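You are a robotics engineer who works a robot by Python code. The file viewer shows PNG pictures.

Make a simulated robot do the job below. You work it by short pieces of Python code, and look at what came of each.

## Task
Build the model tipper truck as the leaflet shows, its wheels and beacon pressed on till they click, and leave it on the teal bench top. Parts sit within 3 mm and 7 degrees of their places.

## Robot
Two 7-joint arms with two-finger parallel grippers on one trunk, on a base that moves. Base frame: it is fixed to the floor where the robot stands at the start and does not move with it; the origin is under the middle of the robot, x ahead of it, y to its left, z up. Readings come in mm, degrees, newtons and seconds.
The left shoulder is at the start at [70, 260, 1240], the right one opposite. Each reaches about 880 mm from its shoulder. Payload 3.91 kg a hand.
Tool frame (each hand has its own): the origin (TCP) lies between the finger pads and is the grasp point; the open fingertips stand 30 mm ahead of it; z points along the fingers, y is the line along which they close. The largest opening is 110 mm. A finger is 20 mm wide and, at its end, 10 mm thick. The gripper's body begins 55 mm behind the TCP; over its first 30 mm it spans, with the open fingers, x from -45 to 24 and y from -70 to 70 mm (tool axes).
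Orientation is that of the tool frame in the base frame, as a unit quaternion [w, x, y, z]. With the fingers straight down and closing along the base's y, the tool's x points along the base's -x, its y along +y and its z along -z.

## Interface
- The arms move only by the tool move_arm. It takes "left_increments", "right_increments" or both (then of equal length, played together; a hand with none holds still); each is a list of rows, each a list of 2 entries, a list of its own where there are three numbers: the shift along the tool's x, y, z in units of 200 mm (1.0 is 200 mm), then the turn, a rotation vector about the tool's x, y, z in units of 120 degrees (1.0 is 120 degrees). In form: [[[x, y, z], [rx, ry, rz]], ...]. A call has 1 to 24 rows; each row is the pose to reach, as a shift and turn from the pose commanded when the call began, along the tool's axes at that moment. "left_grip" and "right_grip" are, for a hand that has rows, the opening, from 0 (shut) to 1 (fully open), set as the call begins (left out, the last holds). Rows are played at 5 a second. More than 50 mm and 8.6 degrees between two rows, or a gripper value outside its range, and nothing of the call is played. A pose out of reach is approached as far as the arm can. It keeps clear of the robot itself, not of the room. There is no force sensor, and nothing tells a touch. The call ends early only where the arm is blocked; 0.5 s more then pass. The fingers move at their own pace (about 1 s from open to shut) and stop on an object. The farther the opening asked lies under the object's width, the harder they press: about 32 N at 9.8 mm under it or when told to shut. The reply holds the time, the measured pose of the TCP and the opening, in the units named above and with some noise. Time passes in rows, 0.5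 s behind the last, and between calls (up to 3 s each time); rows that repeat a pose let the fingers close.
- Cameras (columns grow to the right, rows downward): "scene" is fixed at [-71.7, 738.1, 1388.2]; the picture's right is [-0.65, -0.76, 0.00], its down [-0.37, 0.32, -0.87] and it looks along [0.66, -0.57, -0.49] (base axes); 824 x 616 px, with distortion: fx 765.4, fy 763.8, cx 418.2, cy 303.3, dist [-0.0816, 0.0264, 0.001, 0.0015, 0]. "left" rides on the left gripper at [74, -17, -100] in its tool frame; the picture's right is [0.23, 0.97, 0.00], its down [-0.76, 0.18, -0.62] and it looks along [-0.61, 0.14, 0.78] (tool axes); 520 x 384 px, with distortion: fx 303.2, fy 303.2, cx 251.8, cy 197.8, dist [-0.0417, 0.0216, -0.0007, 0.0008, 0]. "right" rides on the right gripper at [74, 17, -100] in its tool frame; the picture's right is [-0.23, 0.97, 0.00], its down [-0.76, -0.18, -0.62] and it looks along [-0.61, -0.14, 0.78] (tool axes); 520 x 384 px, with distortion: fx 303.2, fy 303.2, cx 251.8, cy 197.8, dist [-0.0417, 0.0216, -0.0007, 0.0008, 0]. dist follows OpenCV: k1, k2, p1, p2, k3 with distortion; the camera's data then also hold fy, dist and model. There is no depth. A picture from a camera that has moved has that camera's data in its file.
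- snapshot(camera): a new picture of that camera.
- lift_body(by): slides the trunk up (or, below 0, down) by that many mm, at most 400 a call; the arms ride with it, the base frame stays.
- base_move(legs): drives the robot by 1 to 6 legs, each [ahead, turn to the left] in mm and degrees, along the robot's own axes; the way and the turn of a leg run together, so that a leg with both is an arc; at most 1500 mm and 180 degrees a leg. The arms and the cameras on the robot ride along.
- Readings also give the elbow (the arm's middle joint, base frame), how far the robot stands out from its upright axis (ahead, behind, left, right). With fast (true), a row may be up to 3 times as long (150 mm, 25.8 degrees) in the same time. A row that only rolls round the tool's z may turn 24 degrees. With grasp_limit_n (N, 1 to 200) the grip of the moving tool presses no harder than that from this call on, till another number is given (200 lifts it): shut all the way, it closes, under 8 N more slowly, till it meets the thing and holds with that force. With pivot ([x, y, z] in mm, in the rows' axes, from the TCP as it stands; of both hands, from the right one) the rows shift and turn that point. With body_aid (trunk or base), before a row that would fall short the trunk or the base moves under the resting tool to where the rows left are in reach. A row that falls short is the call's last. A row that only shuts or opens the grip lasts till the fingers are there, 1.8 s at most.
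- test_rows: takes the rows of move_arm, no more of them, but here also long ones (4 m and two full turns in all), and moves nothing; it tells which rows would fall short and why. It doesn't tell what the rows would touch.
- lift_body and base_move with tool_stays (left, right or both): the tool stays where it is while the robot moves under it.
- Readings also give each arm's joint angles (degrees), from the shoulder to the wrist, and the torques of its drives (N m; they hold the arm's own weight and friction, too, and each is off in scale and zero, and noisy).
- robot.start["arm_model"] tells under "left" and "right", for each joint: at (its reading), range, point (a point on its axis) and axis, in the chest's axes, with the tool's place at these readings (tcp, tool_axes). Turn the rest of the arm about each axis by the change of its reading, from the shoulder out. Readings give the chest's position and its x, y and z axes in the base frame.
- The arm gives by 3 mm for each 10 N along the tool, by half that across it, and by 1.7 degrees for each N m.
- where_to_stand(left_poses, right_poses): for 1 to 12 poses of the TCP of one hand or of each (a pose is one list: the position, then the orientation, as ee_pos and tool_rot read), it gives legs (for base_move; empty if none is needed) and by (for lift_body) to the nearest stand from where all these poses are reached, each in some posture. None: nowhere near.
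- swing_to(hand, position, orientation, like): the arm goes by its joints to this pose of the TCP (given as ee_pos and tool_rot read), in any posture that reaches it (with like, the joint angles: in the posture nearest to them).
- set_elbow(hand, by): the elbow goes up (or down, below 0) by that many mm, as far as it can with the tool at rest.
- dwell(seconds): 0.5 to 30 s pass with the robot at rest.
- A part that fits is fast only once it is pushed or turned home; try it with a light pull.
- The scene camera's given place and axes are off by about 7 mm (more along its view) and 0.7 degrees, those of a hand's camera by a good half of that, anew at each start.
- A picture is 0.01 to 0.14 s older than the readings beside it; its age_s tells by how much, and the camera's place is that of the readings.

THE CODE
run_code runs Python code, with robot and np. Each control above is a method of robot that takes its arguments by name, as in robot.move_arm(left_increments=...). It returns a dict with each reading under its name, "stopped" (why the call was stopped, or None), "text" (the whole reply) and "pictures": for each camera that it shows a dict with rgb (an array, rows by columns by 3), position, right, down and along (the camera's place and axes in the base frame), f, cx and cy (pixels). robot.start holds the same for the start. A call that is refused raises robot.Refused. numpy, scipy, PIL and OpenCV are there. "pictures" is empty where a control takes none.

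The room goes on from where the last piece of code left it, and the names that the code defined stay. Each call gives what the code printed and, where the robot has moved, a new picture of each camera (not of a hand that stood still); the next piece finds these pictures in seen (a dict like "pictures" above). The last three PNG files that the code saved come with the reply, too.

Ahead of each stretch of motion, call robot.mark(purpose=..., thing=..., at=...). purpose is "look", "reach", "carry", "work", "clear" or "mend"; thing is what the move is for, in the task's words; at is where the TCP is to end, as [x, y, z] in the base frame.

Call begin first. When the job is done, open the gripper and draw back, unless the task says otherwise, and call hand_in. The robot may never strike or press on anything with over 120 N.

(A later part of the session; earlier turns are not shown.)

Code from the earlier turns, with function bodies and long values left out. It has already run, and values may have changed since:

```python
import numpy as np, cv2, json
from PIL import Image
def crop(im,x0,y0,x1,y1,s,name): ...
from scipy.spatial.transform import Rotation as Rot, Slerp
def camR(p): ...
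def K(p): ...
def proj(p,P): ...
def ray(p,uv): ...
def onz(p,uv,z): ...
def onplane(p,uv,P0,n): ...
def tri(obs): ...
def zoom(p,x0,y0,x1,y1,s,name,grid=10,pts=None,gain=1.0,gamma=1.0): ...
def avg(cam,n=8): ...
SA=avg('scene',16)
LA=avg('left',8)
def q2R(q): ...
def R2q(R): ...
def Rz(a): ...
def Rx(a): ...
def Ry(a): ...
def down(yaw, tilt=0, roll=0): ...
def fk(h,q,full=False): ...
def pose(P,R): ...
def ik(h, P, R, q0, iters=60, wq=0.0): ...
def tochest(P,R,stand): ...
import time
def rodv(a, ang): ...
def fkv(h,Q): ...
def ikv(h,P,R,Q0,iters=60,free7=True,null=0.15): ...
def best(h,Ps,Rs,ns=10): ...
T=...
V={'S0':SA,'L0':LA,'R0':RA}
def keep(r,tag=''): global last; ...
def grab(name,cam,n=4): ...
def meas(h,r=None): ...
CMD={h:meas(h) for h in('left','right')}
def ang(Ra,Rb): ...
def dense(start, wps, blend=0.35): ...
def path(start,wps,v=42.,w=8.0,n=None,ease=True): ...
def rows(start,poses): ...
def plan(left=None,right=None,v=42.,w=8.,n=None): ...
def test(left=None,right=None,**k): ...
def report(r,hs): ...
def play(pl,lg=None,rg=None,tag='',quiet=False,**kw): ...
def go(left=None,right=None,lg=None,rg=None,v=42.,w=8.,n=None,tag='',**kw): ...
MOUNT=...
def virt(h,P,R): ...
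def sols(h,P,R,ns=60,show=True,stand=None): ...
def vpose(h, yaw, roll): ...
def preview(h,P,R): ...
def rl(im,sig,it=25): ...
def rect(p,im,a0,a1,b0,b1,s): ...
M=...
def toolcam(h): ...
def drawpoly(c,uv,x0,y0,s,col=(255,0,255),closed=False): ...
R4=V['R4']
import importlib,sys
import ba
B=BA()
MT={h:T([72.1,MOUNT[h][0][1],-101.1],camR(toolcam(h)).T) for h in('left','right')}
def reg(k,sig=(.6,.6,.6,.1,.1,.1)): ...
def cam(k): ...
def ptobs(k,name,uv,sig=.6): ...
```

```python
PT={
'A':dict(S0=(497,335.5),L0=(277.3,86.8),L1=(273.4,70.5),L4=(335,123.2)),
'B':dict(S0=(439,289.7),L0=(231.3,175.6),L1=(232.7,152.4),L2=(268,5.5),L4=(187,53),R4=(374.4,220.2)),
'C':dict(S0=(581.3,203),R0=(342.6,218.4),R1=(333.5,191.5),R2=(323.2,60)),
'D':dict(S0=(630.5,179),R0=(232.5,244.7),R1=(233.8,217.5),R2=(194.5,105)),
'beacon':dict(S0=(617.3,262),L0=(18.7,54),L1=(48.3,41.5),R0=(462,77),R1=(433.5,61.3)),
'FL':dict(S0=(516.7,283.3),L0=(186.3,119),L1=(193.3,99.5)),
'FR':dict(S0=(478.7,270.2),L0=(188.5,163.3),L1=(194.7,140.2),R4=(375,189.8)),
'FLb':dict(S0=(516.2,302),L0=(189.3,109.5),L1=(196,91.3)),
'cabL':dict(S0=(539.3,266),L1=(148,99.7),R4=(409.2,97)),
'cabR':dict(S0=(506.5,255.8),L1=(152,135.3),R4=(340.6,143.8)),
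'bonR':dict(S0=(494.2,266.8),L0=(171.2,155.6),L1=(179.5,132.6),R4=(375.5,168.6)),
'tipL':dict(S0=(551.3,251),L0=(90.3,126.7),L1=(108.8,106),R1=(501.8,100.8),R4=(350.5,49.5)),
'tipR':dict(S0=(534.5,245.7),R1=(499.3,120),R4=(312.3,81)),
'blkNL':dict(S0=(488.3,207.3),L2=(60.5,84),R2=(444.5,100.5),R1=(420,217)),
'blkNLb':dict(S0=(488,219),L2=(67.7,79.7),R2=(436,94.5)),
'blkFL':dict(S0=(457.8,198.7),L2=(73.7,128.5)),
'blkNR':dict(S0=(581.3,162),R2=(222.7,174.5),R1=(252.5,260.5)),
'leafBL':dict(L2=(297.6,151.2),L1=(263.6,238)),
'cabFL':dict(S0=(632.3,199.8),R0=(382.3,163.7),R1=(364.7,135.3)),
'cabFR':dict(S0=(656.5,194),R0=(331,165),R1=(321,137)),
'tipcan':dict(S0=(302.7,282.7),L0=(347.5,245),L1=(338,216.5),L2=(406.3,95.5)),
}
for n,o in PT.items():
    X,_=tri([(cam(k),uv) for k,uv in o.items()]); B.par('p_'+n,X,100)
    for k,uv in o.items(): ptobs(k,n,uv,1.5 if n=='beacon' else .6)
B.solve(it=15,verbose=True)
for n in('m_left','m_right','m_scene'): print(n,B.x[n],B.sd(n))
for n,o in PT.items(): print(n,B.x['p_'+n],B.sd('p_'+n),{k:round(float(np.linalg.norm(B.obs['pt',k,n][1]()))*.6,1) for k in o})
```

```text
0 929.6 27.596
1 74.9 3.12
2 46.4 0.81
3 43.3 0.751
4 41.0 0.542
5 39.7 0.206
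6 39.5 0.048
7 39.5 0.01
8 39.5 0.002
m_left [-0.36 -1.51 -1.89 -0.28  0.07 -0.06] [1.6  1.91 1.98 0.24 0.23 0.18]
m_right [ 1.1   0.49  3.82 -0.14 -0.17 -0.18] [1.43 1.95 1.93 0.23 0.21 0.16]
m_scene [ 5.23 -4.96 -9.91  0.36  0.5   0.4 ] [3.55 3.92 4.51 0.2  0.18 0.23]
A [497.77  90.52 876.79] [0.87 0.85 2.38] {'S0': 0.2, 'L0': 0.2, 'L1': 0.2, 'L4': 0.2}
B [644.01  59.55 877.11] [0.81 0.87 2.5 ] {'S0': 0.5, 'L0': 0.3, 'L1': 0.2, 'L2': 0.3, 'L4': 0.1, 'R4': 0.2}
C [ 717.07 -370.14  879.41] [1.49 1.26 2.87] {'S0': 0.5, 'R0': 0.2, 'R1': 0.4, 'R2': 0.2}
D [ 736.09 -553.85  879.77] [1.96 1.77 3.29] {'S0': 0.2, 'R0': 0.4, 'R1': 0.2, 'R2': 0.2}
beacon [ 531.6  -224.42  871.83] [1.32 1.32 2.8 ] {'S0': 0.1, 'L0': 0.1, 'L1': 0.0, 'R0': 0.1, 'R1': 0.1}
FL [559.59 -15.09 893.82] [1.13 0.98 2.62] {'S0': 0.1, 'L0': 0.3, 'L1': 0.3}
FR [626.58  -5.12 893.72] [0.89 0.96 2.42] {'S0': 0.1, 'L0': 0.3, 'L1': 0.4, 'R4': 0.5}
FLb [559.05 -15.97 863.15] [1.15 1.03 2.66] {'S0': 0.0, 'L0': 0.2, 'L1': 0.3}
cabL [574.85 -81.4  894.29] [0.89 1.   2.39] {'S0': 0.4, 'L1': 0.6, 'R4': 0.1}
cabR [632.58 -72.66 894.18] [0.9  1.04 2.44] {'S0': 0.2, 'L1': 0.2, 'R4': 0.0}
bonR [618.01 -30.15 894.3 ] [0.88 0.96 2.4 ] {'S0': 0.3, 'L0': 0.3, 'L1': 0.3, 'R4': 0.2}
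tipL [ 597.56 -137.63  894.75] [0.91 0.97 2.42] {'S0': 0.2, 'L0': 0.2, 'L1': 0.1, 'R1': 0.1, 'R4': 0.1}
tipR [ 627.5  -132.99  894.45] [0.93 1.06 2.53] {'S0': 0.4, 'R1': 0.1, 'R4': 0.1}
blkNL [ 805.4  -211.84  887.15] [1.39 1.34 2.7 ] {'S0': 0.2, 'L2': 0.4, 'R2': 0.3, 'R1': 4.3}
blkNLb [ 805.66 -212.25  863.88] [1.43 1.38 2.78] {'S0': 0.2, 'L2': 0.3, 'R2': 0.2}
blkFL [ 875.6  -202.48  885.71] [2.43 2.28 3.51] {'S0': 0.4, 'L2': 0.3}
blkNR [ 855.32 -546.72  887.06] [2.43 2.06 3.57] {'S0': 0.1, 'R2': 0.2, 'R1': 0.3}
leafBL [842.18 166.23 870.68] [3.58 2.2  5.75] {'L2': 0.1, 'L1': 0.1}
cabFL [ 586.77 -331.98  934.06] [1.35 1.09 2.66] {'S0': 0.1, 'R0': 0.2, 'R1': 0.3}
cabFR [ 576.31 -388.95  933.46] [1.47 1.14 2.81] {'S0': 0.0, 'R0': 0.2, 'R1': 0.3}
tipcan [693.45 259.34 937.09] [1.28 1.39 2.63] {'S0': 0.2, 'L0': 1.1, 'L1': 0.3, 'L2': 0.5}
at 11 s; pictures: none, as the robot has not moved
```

```python
open('edges.py','w').write('''
import numpy as np, cv2
from ba import *
from scipy.ndimage import map_coordinates
class M:
    def __init__(s): s.L=[]; s.C=[]; s.Y=[]; s.F=[]
    def line(s,a,b,k='e',w=1.): s.L.append((np.array(a,float),np.array(b,float),k,w))
    def poly(s,pts,k='e',closed=True,face=True,w=1.):
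        pts=[np.array(p,float) for p in pts]
        if k:
            for i in range(len(pts)-(0 if closed else 1)): s.line(pts[i],pts[(i+1)%len(pts)],k,w)
        if face:
            for i in range(1,len(pts)-1): s.F.append((pts[0],pts[i],pts[i+1]))
    def face(s,pts): s.poly(pts,None)
    def box(s,lo,hi,k=None):
        for a in range(3):
            b,c=(a+1)%3,(a+2)%3
            for v in(lo[a],hi[a]):
                q=np.zeros((4,3)); q[:,a]=v; q[:,b]=[lo[b],hi[b],hi[b],lo[b]]; q[:,c]=[lo[c],lo[c],hi[c],hi[c]]; s.face(q)
                if k: s.line(q[0],q[1],k); s.line(q[3],q[2],k)
    def circ(s,c,ax,r,k='e',w=1.,sel=None): s.C.append((np.array(c,float),ax,r,k,w,sel))
    def cyl(s,a,b,ax,r,k='e',w=1.,solid=True):
        a=np.array(a,float);b=np.array(b,float)
        if k: s.Y.append((a,b,ax,r,k,w))
        if solid: s.solid(a,b,ax,r)
    def solid(s,a,b,ax,r):
        a=np.array(a,float);b=np.array(b,float)
        ring=[rad(ax,t)*r*.97 for t in np.linspace(0,2*np.pi,17)[:-1]]
        s.face([a+q for q in ring]); s.face([b+q for q in ring])
        for i in range(16): s.face([a+ring[i],a+ring[i-1],b+ring[i-1],b+ring[i]])
def rad(ax,t):
    t=np.asarray(t); o=np.zeros(t.shape+(3,)); o[...,(ax+1)%3]=np.cos(t); o[...,(ax+2)%3]=np.sin(t); return o
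def evalp(m,S):
    out=[]
    for ty,i,t,a in S:
        if ty=='L': A,Bb=m.L[i][:2]; out.append(A+np.outer(t,Bb-A))
        elif ty=='C': c,ax,r=m.C[i][:3]; out.append(c+r*rad(ax,t))
        else: A,Bb,ax,r=m.Y[i][:4]; out.append(A+np.outer(t,Bb-A)+r*rad(ax,a))
    return np.vstack(out)
def hidden(o,X,F,eps=1.0):
    if len(F)==0: return np.zeros(len(X),bool)
    F=np.array(F); e1=F[:,1]-F[:,0]; e2=F[:,2]-F[:,0]; s=o-F[:,0]; q=np.cross(s,e1); D=X-o; L=np.linalg.norm(D,axis=1); D=D/L[:,None]
    det=D@np.cross(e2,e1).T; det=np.where(np.abs(det)<1e-9,1e-9,det)
    u=D@np.cross(e2,s).T/det; v=D@q.T/det; t=(e2*q).sum(1)/det
    return ((u>1e-6)&(v>1e-6)&(u+v<1+1e-6)&(t>1)&(t<L[:,None]-eps)).any(1)
def sample(m,p,Tco,step=2.5,end=2.0):
    o=inv(Tco)[:3,3]; S=[]; kinds=[]; ws=[]; ids=[]
    def plen(X):
        c=ap(Tco,X); c[:,2]=np.maximum(c[:,2],30); return np.linalg.norm(np.diff(c[:,:2]/c[:,2:]*p['f'],axis=0),axis=1).sum()
    def lt(A,Bb):
        l=min(plen(np.array([A,Bb])),900); n=int((l-2*end)/step)+1
        return None if l<2*end+.3 else (np.linspace(end/l,1-end/l,n) if n>1 else np.array([.5]))
    def push(s,k,w): S.append(s); n=len(s[2]); kinds.extend([k]*n); ws.extend([w]*n); ids.extend([len(S)]*n)
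    for i,(A,Bb,k,w) in enumerate(m.L):
        t=lt(A,Bb)
        if t is not None: push(('L',i,t,0),k,w)
    for i,(c,ax,r,k,w,sel) in enumerate(m.C):
        n=max(8,int(plen(c+r*rad(ax,np.linspace(0,6.283,17)))/step)); t=np.linspace(0,2*np.pi,n,endpoint=False)
        if sel:
            f=(rad(ax,t)*(o-c-r*rad(ax,t))).sum(1); t=t[f>0] if sel=='near' else t[f<0]
        if len(t): push(('C',i,t,0),k,w)
    for i,(A,Bb,ax,r,k,w) in enumerate(m.Y):
        d=o-A; x,y=d[(ax+1)%3],d[(ax+2)%3]; rho=np.hypot(x,y); t=lt(A,Bb)
        if rho>r*1.05 and t is not None:
            for sg in(1,-1): push(('Y',i,t,np.arctan2(y,x)+sg*np.arccos(r/rho)),k,w)
    X=evalp(m,S); X2=evalp(m,[(a,b,c+1e-3,d) for a,b,c,d in S])
    return S,X,X2,np.array(kinds),np.array(ws),np.array(ids),o
def search(im,uv,n,kinds,rng,thr=3.0):
    s=np.arange(-rng-2,rng+2.01,.25); P=uv[:,None]+n[:,None]*s[None,:,None]; t=np.c_[-n[:,1],n[:,0]]
    pr=0
    for o in(-.8,0,.8):
        Q=P+o*t[:,None]; pr=pr+np.stack([map_coordinates(im[c],[Q[...,1],Q[...,0]],order=3,prefilter=False,mode='nearest') for c in range(3)],-1)/3
    g=np.linalg.norm(pr[:,4:]-pr[:,:-4],axis=2)/np.sqrt(3); g=g[:,6:-6]
    lum=pr.mean(2); rd=(lum[:,:-16]+lum[:,16:]+lum[:,2:-14]+lum[:,14:-2])/4-lum[:,8:-8]
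    sc=np.where((kinds=='d')[:,None],rd,np.where((kinds=='b')[:,None],-rd,g)); ss=s[8:-8]
    pk=(sc[:,1:-1]>=sc[:,:-2])&(sc[:,1:-1]>sc[:,2:]); val=np.where(pk,sc[:,1:-1]*np.exp(-.5*(ss[1:-1]/(rng*.7))**2),-1); i=val.argmax(1)+1; a=np.arange(len(uv))
    y0,y1,y2=sc[a,i-1],sc[a,i],sc[a,i+1]; off=ss[i]+.25*.5*(y0-y2)/np.minimum(y0-2*y1+y2,-1e-6)
    return off,(val.max(1)>0)&(y1>thr),y1
''')
import edges; importlib.reload(edges); from edges import *
from scipy.ndimage import spline_filter
from scipy.spatial import cKDTree
BODY={'left':[(0,384),(0,205),(40,210),(48,222),(90,231),(390,278),(450,283),(485,287),(520,315),(520,384)],'right':[(0,384),(0,287),(40,284),(50,289),(105,285),(435,236),(485,228),(492,218),(520,215),(520,384)]}
def prep(k):
    p=V[k]
    if 'sp' not in p:
        g=cv2.GaussianBlur(p['rgb'].astype(np.float32),(0,0),.5); p['sp']=[spline_filter(g[...,c].astype(float),3) for c in range(3)]
        m=np.zeros(g.shape[:2],np.uint8)
        if p['cam'] in BODY: cv2.fillPoly(m,[np.array(BODY[p['cam']],np.int32)],1)
        for poly in p.get('ex',[]): cv2.fillPoly(m,[np.array(poly,np.int32)],1)
        m[:2]=m[-2:]=1;m[:,:2]=m[:,-2:]=1; p['mask']=cv2.dilate(m,np.ones((5,5)))
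    return p
def fingerocc(w,mg=1.2):
    m=M()
    for sg in(1,-1):
        a=w/2-mg
        m.box([-10-mg,min(sg*a,sg*(w/2+11+mg)),-10],[10+mg,max(sg*a,sg*(w/2+11+mg)),30+mg]); m.box([-11-mg,min(sg*a,sg*(w/2+17+mg)),-60],[11+mg,max(sg*a,sg*(w/2+17+mg)),7])
    return np.array(m.F)
MODEL={}; OBJ={}; ASSOC={}
def obj(name,model,chain): OBJ[name]=(model,chain)
def mdl(name): mo=OBJ[name][0]; return MODEL[mo](B.d('d_'+mo))
def assoc(k,name,rng=3.,occ=(),fing=True,sig=.45,thr=3.,minsep=2.6,step=2.5):
    p=prep(k); mo,ch=OBJ[name]; dn='d_'+mo; m=mdl(name); To=B.F(ch); Tc=B.F(p['chain']); Tco=inv(Tc)@To
    S,X,X2,kinds,ws,ids,o=sample(m,p,Tco,step)
    c=ap(Tco,X); uv=pj(p,c); t=pj(p,ap(Tco,X2))-uv; t/=np.maximum(np.linalg.norm(t,axis=1),1e-12)[:,None]; n=np.c_[-t[:,1],t[:,0]]
    H,W=p['mask'].shape; ok=(c[:,2]>20)&(uv[:,0]>0)&(uv[:,0]<W-1)&(uv[:,1]>0)&(uv[:,1]<H-1)&(np.abs(c[:,:2]/c[:,2:]).max(1)<1.1)
    ok[ok]&=p['mask'][uv[ok,1].round().astype(int),uv[ok,0].round().astype(int)]==0
    ok[ok]&=~hidden(o,X[ok],m.F)
    F=[]
    if fing and p['cam']!='scene': F.append(ap(inv(To)@B.F(p['chain'][:1]),fingerocc(p['rd'][p['cam']+'_grip_width']).reshape(-1,3)).reshape(-1,3,3))
    for q in occ: F.append(ap(inv(To)@B.F(OBJ[q][1]),np.array(mdl(q).F).reshape(-1,3)).reshape(-1,3,3))
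    if F and ok.any():
        F=np.vstack(F); cr=inv(Tco)[:3,:3]; dz=c[:,2:]/p['f']*2.
        for sh in((0,0),(1,0),(-1,0),(0,1),(0,-1)): ok[ok]&=~hidden(o,(X+(cr[:,0]*sh[0]+cr[:,1]*sh[1])*dz)[ok],F,.3)
    vis=uv[ok].copy()
    if ok.sum()>1:
        I=np.where(ok)[0]
        for a,b in cKDTree(uv[I]).query_pairs(minsep):
            if ids[I[a]]!=ids[I[b]]: ok[I[a]]=ok[I[b]]=False
    ok&=kinds!='x'
    key=('e',k,name)
    if ok.sum()<3: B.obs.pop(key,None); ASSOC[key]=(vis,np.zeros((0,2))); return 0
    off,g,st_=search(p['sp'],uv[ok],n[ok],kinds[ok],rng,thr); I=np.where(ok)[0][g]; mm=uv[I]+n[I]*off[g,None]; nn=n[I]
    d0=B.x[dn].copy(); A=np.zeros((len(I),3,len(d0))); dd=B.d(dn)
    for j,nm in enumerate(B.names[dn]):
        if B.sg[dn][j]>1e-4: e=dict(dd); e[nm]+=.01; A[:,:,j]=(evalp(MODEL[mo](e),S)[I]-X[I])/.01
    X0=X[I]; w=ws[I]/sig/np.sqrt(1+(6/st_[g])**2)
    def fn(): return ((pj(p,ap(inv(B.F(p['chain']))@B.F(ch),X0+A@(B.x[dn]-d0)))-mm)*nn).sum(1)*w
    B.add(key,p['chain']+ch+[dn],fn,1.3); ASSOC[key]=(vis,mm,w); return len(I)
def rms(k,name):
    key=('e',k,name)
    if key not in B.obs: return None
    r=B.obs[key][1]()/ASSOC[key][2]; return len(r),round(float(np.median(np.abs(r))*1.48),2)
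def overlay(k,names,box=None,s=4,fn='a.png',gamma=.8,pts=True,allv=False):
    p=V[k]; U=[]
    for name in names:
        m=mdl(name); Tco=inv(B.F(p['chain']))@B.F(OBJ[name][1]); S,X,_,_,_,_,o=sample(m,p,Tco,1.,0.01); c=ap(Tco,X)
        ok=c[:,2]>20
        if not allv: ok[ok]&=~hidden(o,X[ok],m.F)
        U.append(pj(p,c[ok]))
    U=np.vstack(U); H,W=p['rgb'].shape[:2]; U=U[(U[:,0]>0)&(U[:,0]<W)&(U[:,1]>0)&(U[:,1]<H)]
    if box is None: box=(*(U.min(0)-15),*(U.max(0)+15))
    x0,y0=max(0,int(box[0])),max(0,int(box[1]))
    if s is None: s=max(1,int(min(1400/(min(W,box[2])-x0),1100/(min(H,box[3])-y0),10)))
    c=zoom(p,x0,y0,box[2],box[3],s,None,20,gamma=gamma)
    for u,v in((U-[x0,y0]+.5)*s-.5).round().astype(int): cv2.circle(c,(int(u),int(v)),1,(255,0,255),-1)
    if pts:
        for name in names:
            if('e',k,name) in ASSOC:
                for u,v in((ASSOC['e',k,name][1]-[x0,y0]+.5)*s-.5).round().astype(int): cv2.circle(c,(int(u),int(v)),1,(0,255,255),-1)
    if fn: Image.fromarray(c).save(fn)
    return c
def m_chassis(d):
    m=M(); L,w,H=d['L'],d['W']/2,d['H']; lw,lh=d['lw'],d['lh']
    m.face([(0,w,0),(0,-w,0),(-L,-w,0),(-L,w,0)]); m.line((0,w,0),(0,-w,0)); m.line((-L,w,0),(-L,-w,0))
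    for s in(1,-1):
        y=s*w; m.face([(0,y,0),(0,y,-H),(-L,y,-H),(-L,y,0)]); m.face([(-L,y,0),(-L,y,lh),(-L+lw,y,lh),(-L+lw,y,0)])
        m.poly([(-L+lw,y,0),(0,y,0),(0,y,-H)],closed=False,face=False); m.line((0,y,-H),(-L,y,-H),w=.5); m.poly([(-L,y,-H),(-L,y,lh),(-L+lw,y,lh),(-L+lw,y,0)],closed=False,face=False,w=.6)
        for ax in(d['af'],d['ar']):
            m.cyl((-ax,s*(w+3.5),-d['az']),(-ax,s*(w+d['sl']-1),-d['az']),1,d['sr'],w=.6); m.circ((-ax,s*(w+d['sl']),-d['az']),1,d['sr']*.8,'x')
        m.line((-d['n0'],s*d['ny'],-.5),(-d['n1'],s*d['ny'],-.5),'d'); m.line((-d['c0'],s*d['cy'],-.5),(-d['c1'],s*d['cy'],-.5),'d')
        m.circ((-d['hx'],y,d['hz']),1,2.5,'x')
    m.line((-d['bx'],d['bh'],-.5),(-d['bx'],-d['bh'],-.5),'d'); m.line((-d['tx'],d['th'],-.5),(-d['tx'],-d['th'],-.5),'d'); m.circ((-d['ex'],d['ey'],0),2,3,'x')
    m.L=[(a*[1,1,0] if k=='d' else a,b*[1,1,0] if k=='d' else b,k,w_) for a,b,k,w_ in m.L]
    return m
def m_wheel(d):   # origin: inner face centre, z to the outer face
    m=M(); R,t,c=d['R'],d['t'],d['c']; m.solid((0,0,0),(0,0,t-.5),2,R-1.5)
    m.circ((0,0,d['hz']),2,d['hr']); m.circ((0,0,t-c),2,R,sel='far'); m.circ((0,0,c),2,R,sel='near',w=.4); m.circ((0,0,d['cz']),2,d['cr'],'d',w=.6)
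    return m
def m_fing(w):
    def f(d):
        m=M()
        for s in(1,-1):
            y=s*(w/2+d['g']); m.line((-d['x'],y,d['z']),(d['x'],y,d['z'])); m.line((-d['x'],y,d['z']),(-d['x'],y,-30),w=.5); m.line((d['x'],y,d['z']),(d['x'],y,-30),'x')
        return m
    return f
MODEL.update(chassis=m_chassis,wheel=m_wheel,fing=m_fing(110.1))
Xf=(B.x['p_FL']+B.x['p_FR'])/2; dv=B.x['p_FL']-B.x['p_FR']; hd=np.degrees(np.arctan2(dv[1],dv[0]))-90; print(hd)
B.frame('table',T([0,0,863],np.eye(3)),[0,0,10,0.03,0.03,0])
Tch=T([Xf[0],Xf[1],894],Rz(hd)); 
def loc(k,uv,Tm,ax=2,v=0):
    n=Tm[:3,ax]; return ap(inv(Tm),onplane(cam(k),uv,Tm[:3,3]+n*v,n))
print(loc('R4',[(312.5,81),(350.5,49.7),(377,68),(402,85),(416.5,109),(332,134.5),(349.5,153.5),(370,162.5),(381,175),(388.5,178.5)],Tch))
print(loc('L1',[(171,106.7),(185,107.5),(190.5,109.5),(191.3,132),(29,91.5),(42.5,130)],Tch))
print(loc('S0',[(535.5,284.5),(582.5,253.7),(596,250),(597.7,223.5),(590.7,226.7),(590,237.5),(594,229)],Tch,1,34))
print([ap(inv(Tch),tri([(cam(k),uv) for k,uv in o.items()])[0]) for o in(dict(S0=(541.5,285.7),L1=(163,84),R4=(432.5,86.5)),dict(S0=(587.3,255.5),L1=(68.7,76.7),R1=(447.5,89.5)))])
```

```text
-261.5359063414488
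[[-126.37  -15.84    0.  ]
 [-126.35   14.32    0.  ]
 [-103.47   21.29    0.  ]
 [ -80.12   28.6     0.  ]
 [ -54.51   28.56    0.  ]
 [ -79.96  -30.08    0.  ]
 [ -53.81  -29.7     0.  ]
 [ -32.89  -21.82    0.  ]
 [ -12.89  -21.51    0.  ]
 [  -4.12  -18.48    0.  ]]
[[ -34.02   20.05    0.  ]
 [ -13.17   20.42    0.  ]
 [  -5.07   17.92    0.  ]
 [  -5.26  -19.21    0.  ]
 [-240.14   27.51    0.  ]
 [-241.48  -33.94    0.  ]]
[[ -52.62   34.    -22.79]
 [-194.63   34.    -22.51]
 [-242.36   34.    -32.68]
 [-237.2    34.     17.08]
 [-213.18   34.     19.15]
 [-214.99   34.     -0.56]
 [-225.98   34.     10.92]]
[array([-48.34,  46.85, -19.14]), array([-186.7 ,   46.74,  -19.2 ])]
at 11 s; pictures: none, as the robot has not moved
```

```python
B.dims('d_chassis',dict(L=(240,3),W=(68,2),H=(31,2),lw=(24,3),lh=(18,3),af=(48.3,2),ar=(187,2),az=(19.2,2),sl=(13,1),sr=(2.5,.5),n0=(13,.001),n1=(33.5,.001),ny=(21,1),c0=(54,.001),c1=(80,.001),cy=(29.3,1),bx=(5,1),bh=(18.5,0),tx=(126.4,2),th=(15,0),ex=(103.5,0),ey=(22,0),hx=(226,0),hz=(11,0)))
B.dims('d_wheel',dict(R=(24,1),t=(14,0),c=(2.5,1),hz=(14,1.5),hr=(14,1),cz=(15,1.5),cr=(5.3,1)))
B.dims('d_fing',dict(g=(0,.7),x=(10,.5),z=(30,1.5)))
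B.frame('ch0',T([Xf[0],Xf[1],0],Rz(hd)),[5,5,0,0,0,2]); B.frame('ch0z',T([0,0,31],np.eye(3)),[0,0,2,0,0,0])
B.add('ch_on',['ch0z','d_chassis'],lambda:np.array([(31+B.x['ch0z'][2]-B.d('d_chassis')['H'])/.05]),100)
obj('ch0','chassis',['table','ch0','ch0z'])
for w in'ABCD':
    B.frame('w'+w,T([*B.x['p_'+w][:2],0],np.eye(3)),[5,5,0,0,0,0]); obj('w'+w,'wheel',['table','w'+w])
PAIRS=[(k,'ch0') for k in('S0','L0','L1','R0','R1','R4')]+[(k,'w'+w) for w in'ABCD' for k in PT[w]]
def addfing(k):
    obj('f'+k,'fing',['v_'+k]); return (k,'f'+k)
FP=[addfing(k) for k in('L0','L2','R0','R3')]
def refit(pairs,rngs=(3,2,1.5),keys=None,free=None,occ={},**kw):
    for rg in rngs:
        for k,n in pairs: assoc(k,n,rg,occ=occ.get(n,()),fing=not n.startswith('f'),**kw)
        c=B.solve(keys,free)
    return c
t0=time.time()
refit(PAIRS,(2.5,)); 
for n in('m_left','m_right','m_scene','table'): print(n,B.x[n],B.sd(n))
refit(PAIRS+FP,(5,2.5,1.5)); print(time.time()-t0)
def showcal():
    for n in('m_left','m_right','m_scene','table'): print(n,B.x[n],B.sd(n))
def showd(n): print(n,{a:'%.2f(%.2f)'%(b,c) for a,b,c in zip(B.names[n],B.x[n],B.sd(n)) if c>2e-3})
showcal(); [showd(n) for n in('d_chassis','d_wheel','d_fing')]
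print({p:rms(*p) for p in PAIRS+FP})
overlay('R4',['ch0','wB'],(150,0,450,240),5,'a.png'); overlay('L4',['wA','wB'],None,6,'b.png'); overlay('R3',['fR3'],(60,80,500,300),3,'c.png')
```

```text
m_left [-1.42 -1.74 -0.77 -0.22  0.21 -0.04] [0.9  1.46 1.64 0.13 0.13 0.11]
m_right [ 1.23  0.97  3.92 -0.02 -0.19 -0.2 ] [0.94 1.58 1.58 0.11 0.13 0.1 ]
m_scene [  4.78  -6.41 -10.41   0.27   0.5    0.22] [2.04 2.2  2.74 0.08 0.11 0.09]
table [ 0.    0.    0.03 -0.    0.    0.  ] [0.   0.   2.06 0.03 0.03 0.  ]
13.549580574035645
m_left [-2.6  -1.84  0.29 -0.13  0.33 -0.05] [0.28 0.84 1.13 0.09 0.09 0.04]
m_right [-0.6  -1.78  6.74 -0.17  0.   -0.04] [0.23 0.82 1.1  0.08 0.08 0.04]
m_scene [  4.73  -5.38 -11.72   0.21   0.47   0.22] [1.45 1.79 2.41 0.08 0.07 0.08]
table [ 0.    0.   -2.26  0.01  0.01  0.  ] [0.   0.   1.42 0.03 0.03 0.  ]
d_chassis {'L': '240.07(0.43)', 'W': '68.13(0.14)', 'H': '31.40(0.17)', 'lw': '27.18(0.65)', 'lh': '18.43(0.60)', 'af': '48.77(0.50)', 'ar': '188.31(0.40)', 'az': '20.15(0.67)', 'sl': '13.00(1.00)', 'sr': '1.93(0.14)', 'ny': '21.39(0.15)', 'cy': '28.37(0.11)', 'bx': '4.70(0.19)', 'tx': '126.96(0.30)'}
d_wheel {'R': '24.78(0.06)', 'c': '1.73(0.14)', 'hz': '14.80(0.13)', 'hr': '14.95(0.04)', 'cz': '14.33(0.28)', 'cr': '5.25(0.09)'}
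d_fing {'g': '0.48(0.37)', 'x': '9.97(0.45)', 'z': '28.58(1.23)'}
{('S0', 'ch0'): (155, 0.33), ('L0', 'ch0'): (174, 0.26), ('L1', 'ch0'): (199, 0.27), ('R0', 'ch0'): (46, 0.18), ('R1', 'ch0'): (89, 0.22), ('R4', 'ch0'): (203, 0.2), ('S0', 'wA'): (54, 0.36), ('L0', 'wA'): (87, 0.11), ('L1', 'wA'): (77, 0.13), ('L4', 'wA'): (110, 0.16), ('S0', 'wB'): (44, 0.19), ('L0', 'wB'): (66, 0.17), ('L1', 'wB'): (61, 0.13), ('L2', 'wB'): (54, 0.1), ('L4', 'wB'): (137, 0.15), ('R4', 'wB'): (82, 0.2), ('S0', 'wC'): (25, 0.34), ('R0', 'wC'): (59, 0.25), ('R1', 'wC'): (56, 0.23), ('R2', 'wC'): (83, 0.16), ('S0', 'wD'): (20, 0.39), ('R0', 'wD'): (53, 0.19), ('R1', 'wD'): (51, 0.22), ('R2', 'wD'): (74, 0.16), ('L0', 'fL0'): (99, 0.13), ('L2', 'fL2'): (101, 0.12), ('R0', 'fR0'): (109, 0.18), ('R3', 'fR3'): (107, 0.22)}
at 11 s; pictures: a.png, b.png, c.png
```

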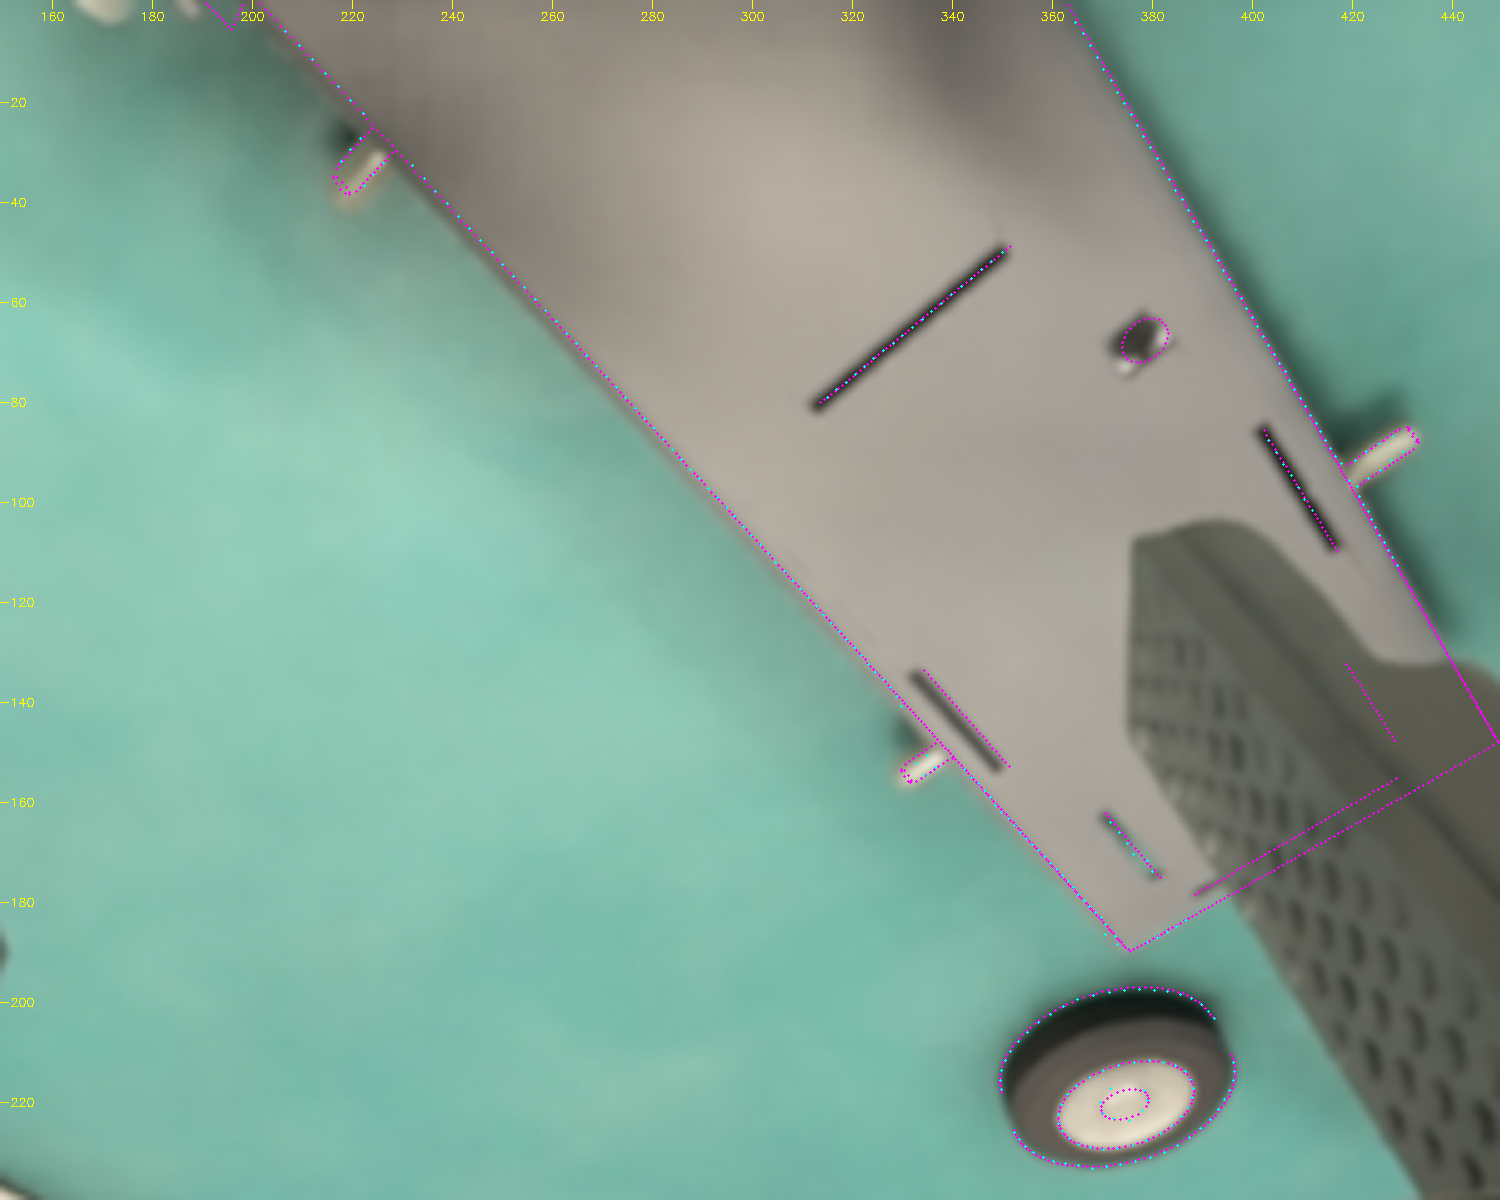

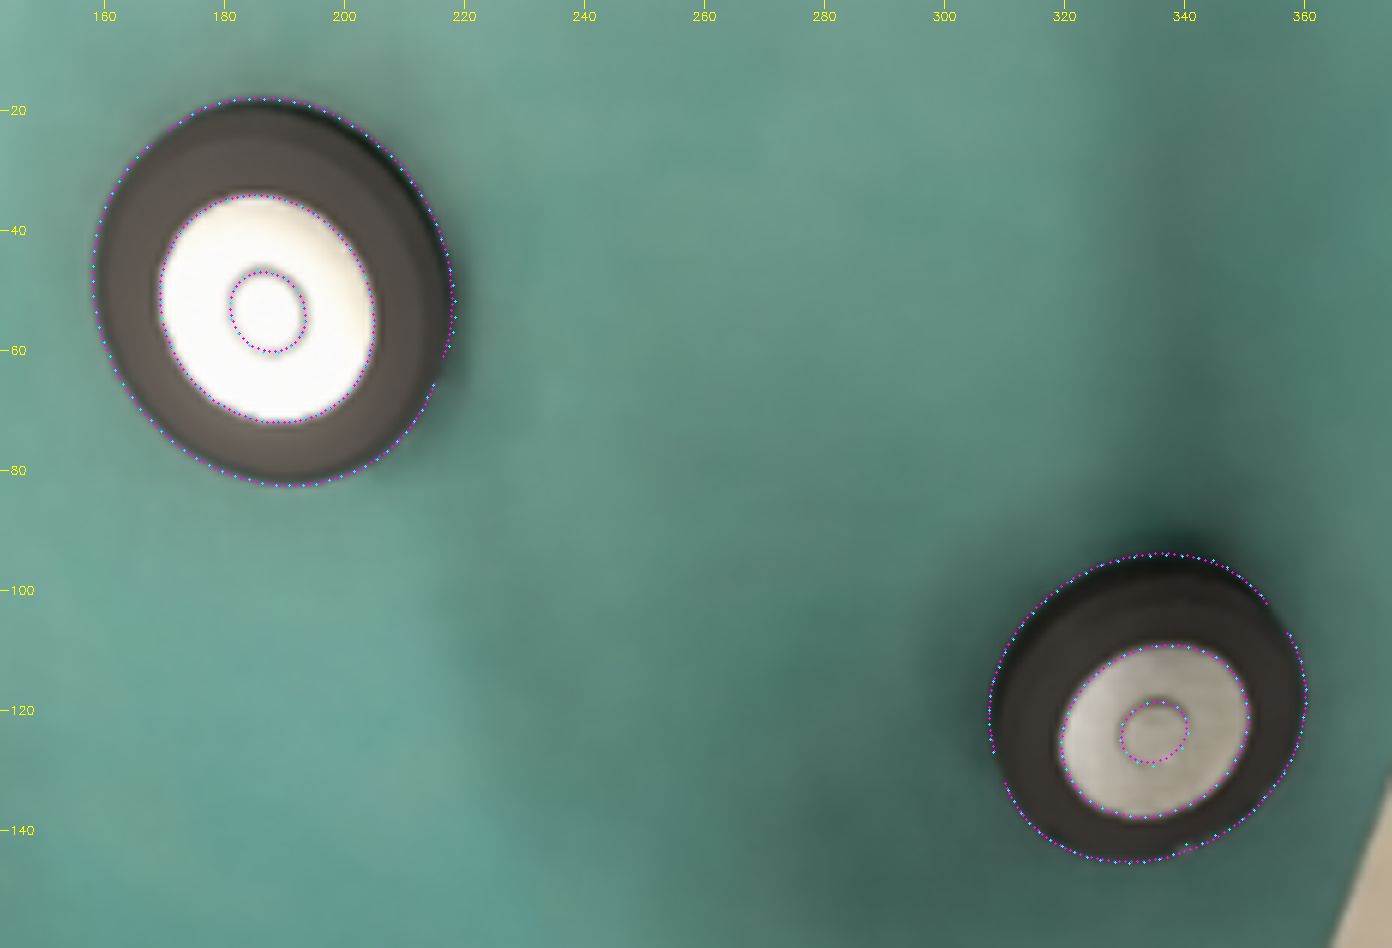

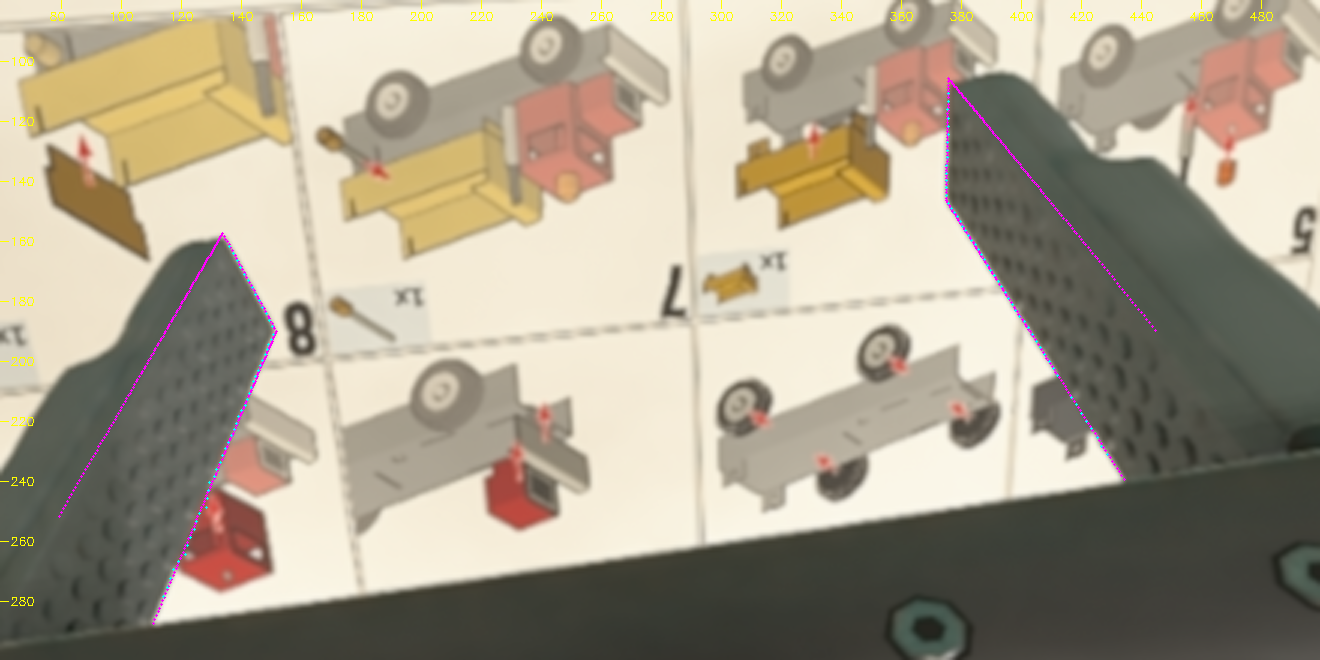

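```python
def W(name): return B.F(OBJ[name][1])
def yawof(M): return np.degrees(np.arctan2(M[1,0],M[0,0]))
Tc=W('ch0'); g=ap(Tc,[-118.5,0,0]); print(g,yawof(Tc),W('wA')[:3,3])
a=W('wA')[:3,3]
Rw=[((g[0],g[1],948),down(yawof(Tc)))]; Lw=[((a[0],a[1],940),down(170))]
r=test(left=Lw,right=Rw)
if 'short' not in r['text']:
    go(left=Lw,right=Rw,lg=72,rg=92,tag='in2')
    def shots(n,cams=('left','right','scene'),na=6):
        for c in cams: k=c[0].upper()+str(n); grab(k,c,na); reg(k)
    shots(5)
    for k in('L5','R5'): print(k,to6(inv(T(*CMD[V[k]['cam']]))@B.T0['v_'+k]))
```

```text
[ 610.91 -126.97  891.98] 98.51675920541794 [498.31  90.94 860.67]
11 rows: every row is in reach
left pos [499.8  91.5 937.7] err(tool) [ 1.36 -0.81  2.3 ] rot [-0.02 -0.23 -0.02] grip 72.1 q [90.2, -1.1, -121.2, 136.3, -66.9, -21.7, 32.9]
right pos [ 612.1 -127.6  945.1] err(tool) [ 0.8  -1.08  2.9 ] rot [-0.07 -0.09 -0.08] grip 91.9 q [88.6, 16.7, -111.9, 121.4, -71.4, -12.6, 94.1]
t 14.0 stopped None chest [222.6, -0.6, 1310.6]
L5 [ 2.62 -1.4   1.1  -0.05 -0.23  0.02]
R5 [ 2.62 -1.15  2.39  0.01 -0.05 -0.17]
at 14 s; pictures: scene, right, left
```

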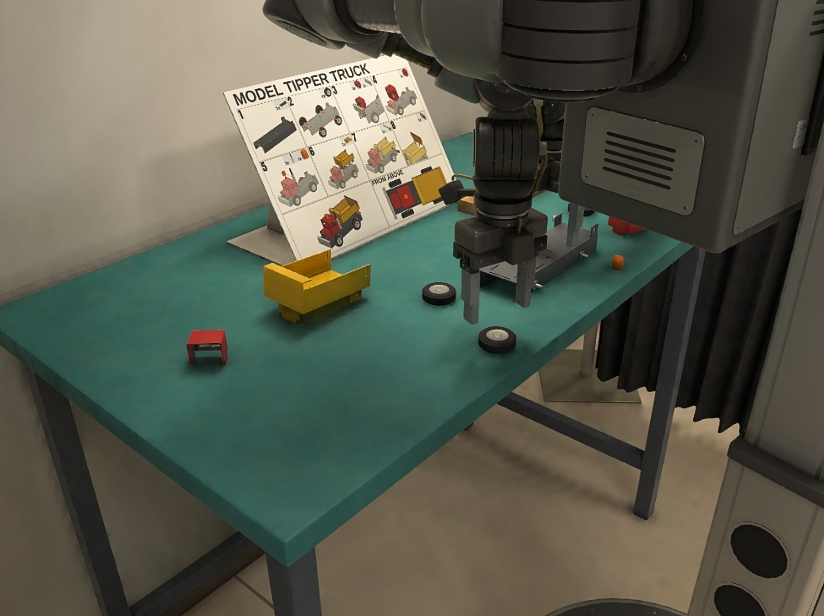

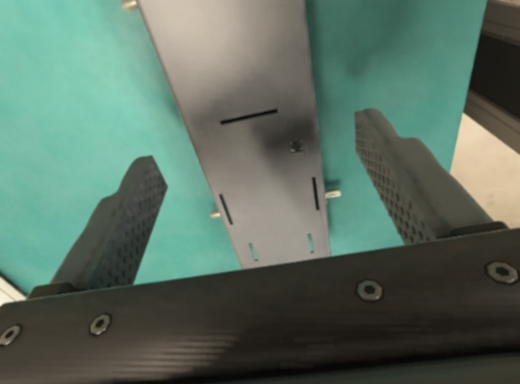

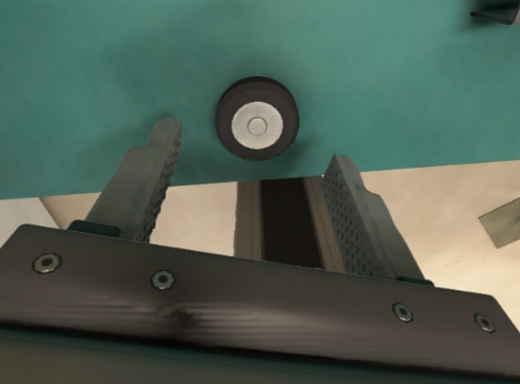

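```python
MN={h:T(MOUNT[h][0],MT[h][:3,:3]) for h in MT}
def srcs(k):
    p=V[k];h=p['cam'];rd=p['rd']; A=T(*meas(h,rd)); C=T(p['position'],camR(p).T)@inv(MN[h]); pf,rf=fk(h,rd[h+'_joint angles']); Cx=np.array(rd['chest axes']).T
    return A,C,T(Cx@pf+rd['chest position'],Cx@rf),(T(*rd['cmd'][h]) if 'cmd' in rd else None)
def dif(A,Bm): return np.r_[Bm[:3,3]-A[:3,3],np.degrees(Rot.from_matrix(Bm[:3,:3]@A[:3,:3].T).as_rotvec())]
for k in V:
    if k[0]=='S': continue
    A,C,F,Cm=srcs(k); print(k,'cam-read',dif(A,C),'fk-read',dif(A,F)[:3],'cmd-read',None if Cm is None else dif(A,Cm)[:3],V[k]['rd']['chest position'])
zoom(V['R5'],100,0,400,280,5,'a.png',20,gamma=.8)
```

```text
L0 cam-read [ 2.8   0.08  1.1  -0.01 -0.    0.  ] fk-read [ 1.46 -0.88 -1.12] cmd-read None [0.5, -0.7, 1239.0]
R0 cam-read [ 1.7   0.84  1.58 -0.06  0.06  0.03] fk-read [ 0.56 -0.54 -0.24] cmd-read None [0.5, -0.7, 1239.0]
L1 cam-read [ 1.9  -0.33  1.14  0.05 -0.06 -0.01] fk-read [ 0.38 -0.73 -0.81] cmd-read None [0.2, -0.6, 1308.7]
R1 cam-read [ 1.96  0.02  0.97  0.02  0.02 -0.01] fk-read [-0.2  -0.98 -0.72] cmd-read None [0.2, -0.6, 1308.7]
L2 cam-read [0.49 1.25 2.6  0.03 0.01 0.12] fk-read [0.74 0.49 1.84] cmd-read None [222.5, 0.1, 1310.4]
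R2 cam-read [ 1.57  0.27  1.11 -0.01  0.11 -0.04] fk-read [0.48 1.28 1.07] cmd-read None [222.5, 0.1, 1310.4]
R3 cam-read [ 1.91 -1.31  0.76  0.1  -0.12 -0.01] fk-read [ 0.29 -0.21  0.46] cmd-read None [222.3, -0.4, 1307.9]
R4 cam-read [ 1.32  1.45  1.17 -0.05 -0.12 -0.05] fk-read [0.33 0.21 0.21] cmd-read [0.2 0.  2. ] [222.3, -0.9, 1306.0]
L4 cam-read [ 0.41 -0.52 -0.92 -0.01  0.01  0.09] fk-read [ 0.64 -2.22 -0.57] cmd-read [-2.  -0.4 -0.5] [222.3, -0.9, 1306.0]
L5 cam-read [ 0.36  0.93  3.11 -0.04  0.   -0.07] fk-read [-0.53 -0.32  1.04] cmd-read [-1.49 -0.56  2.3 ] [222.6, -0.6, 1310.6]
R5 cam-read [ 0.27 -1.11  1.95 -0.04 -0.15  0.15] fk-read [-1.15 -1.19  0.34] cmd-read [-1.19  0.63  2.9 ] [222.6, -0.6, 1310.6]
at 14 s; pictures: a.png
```

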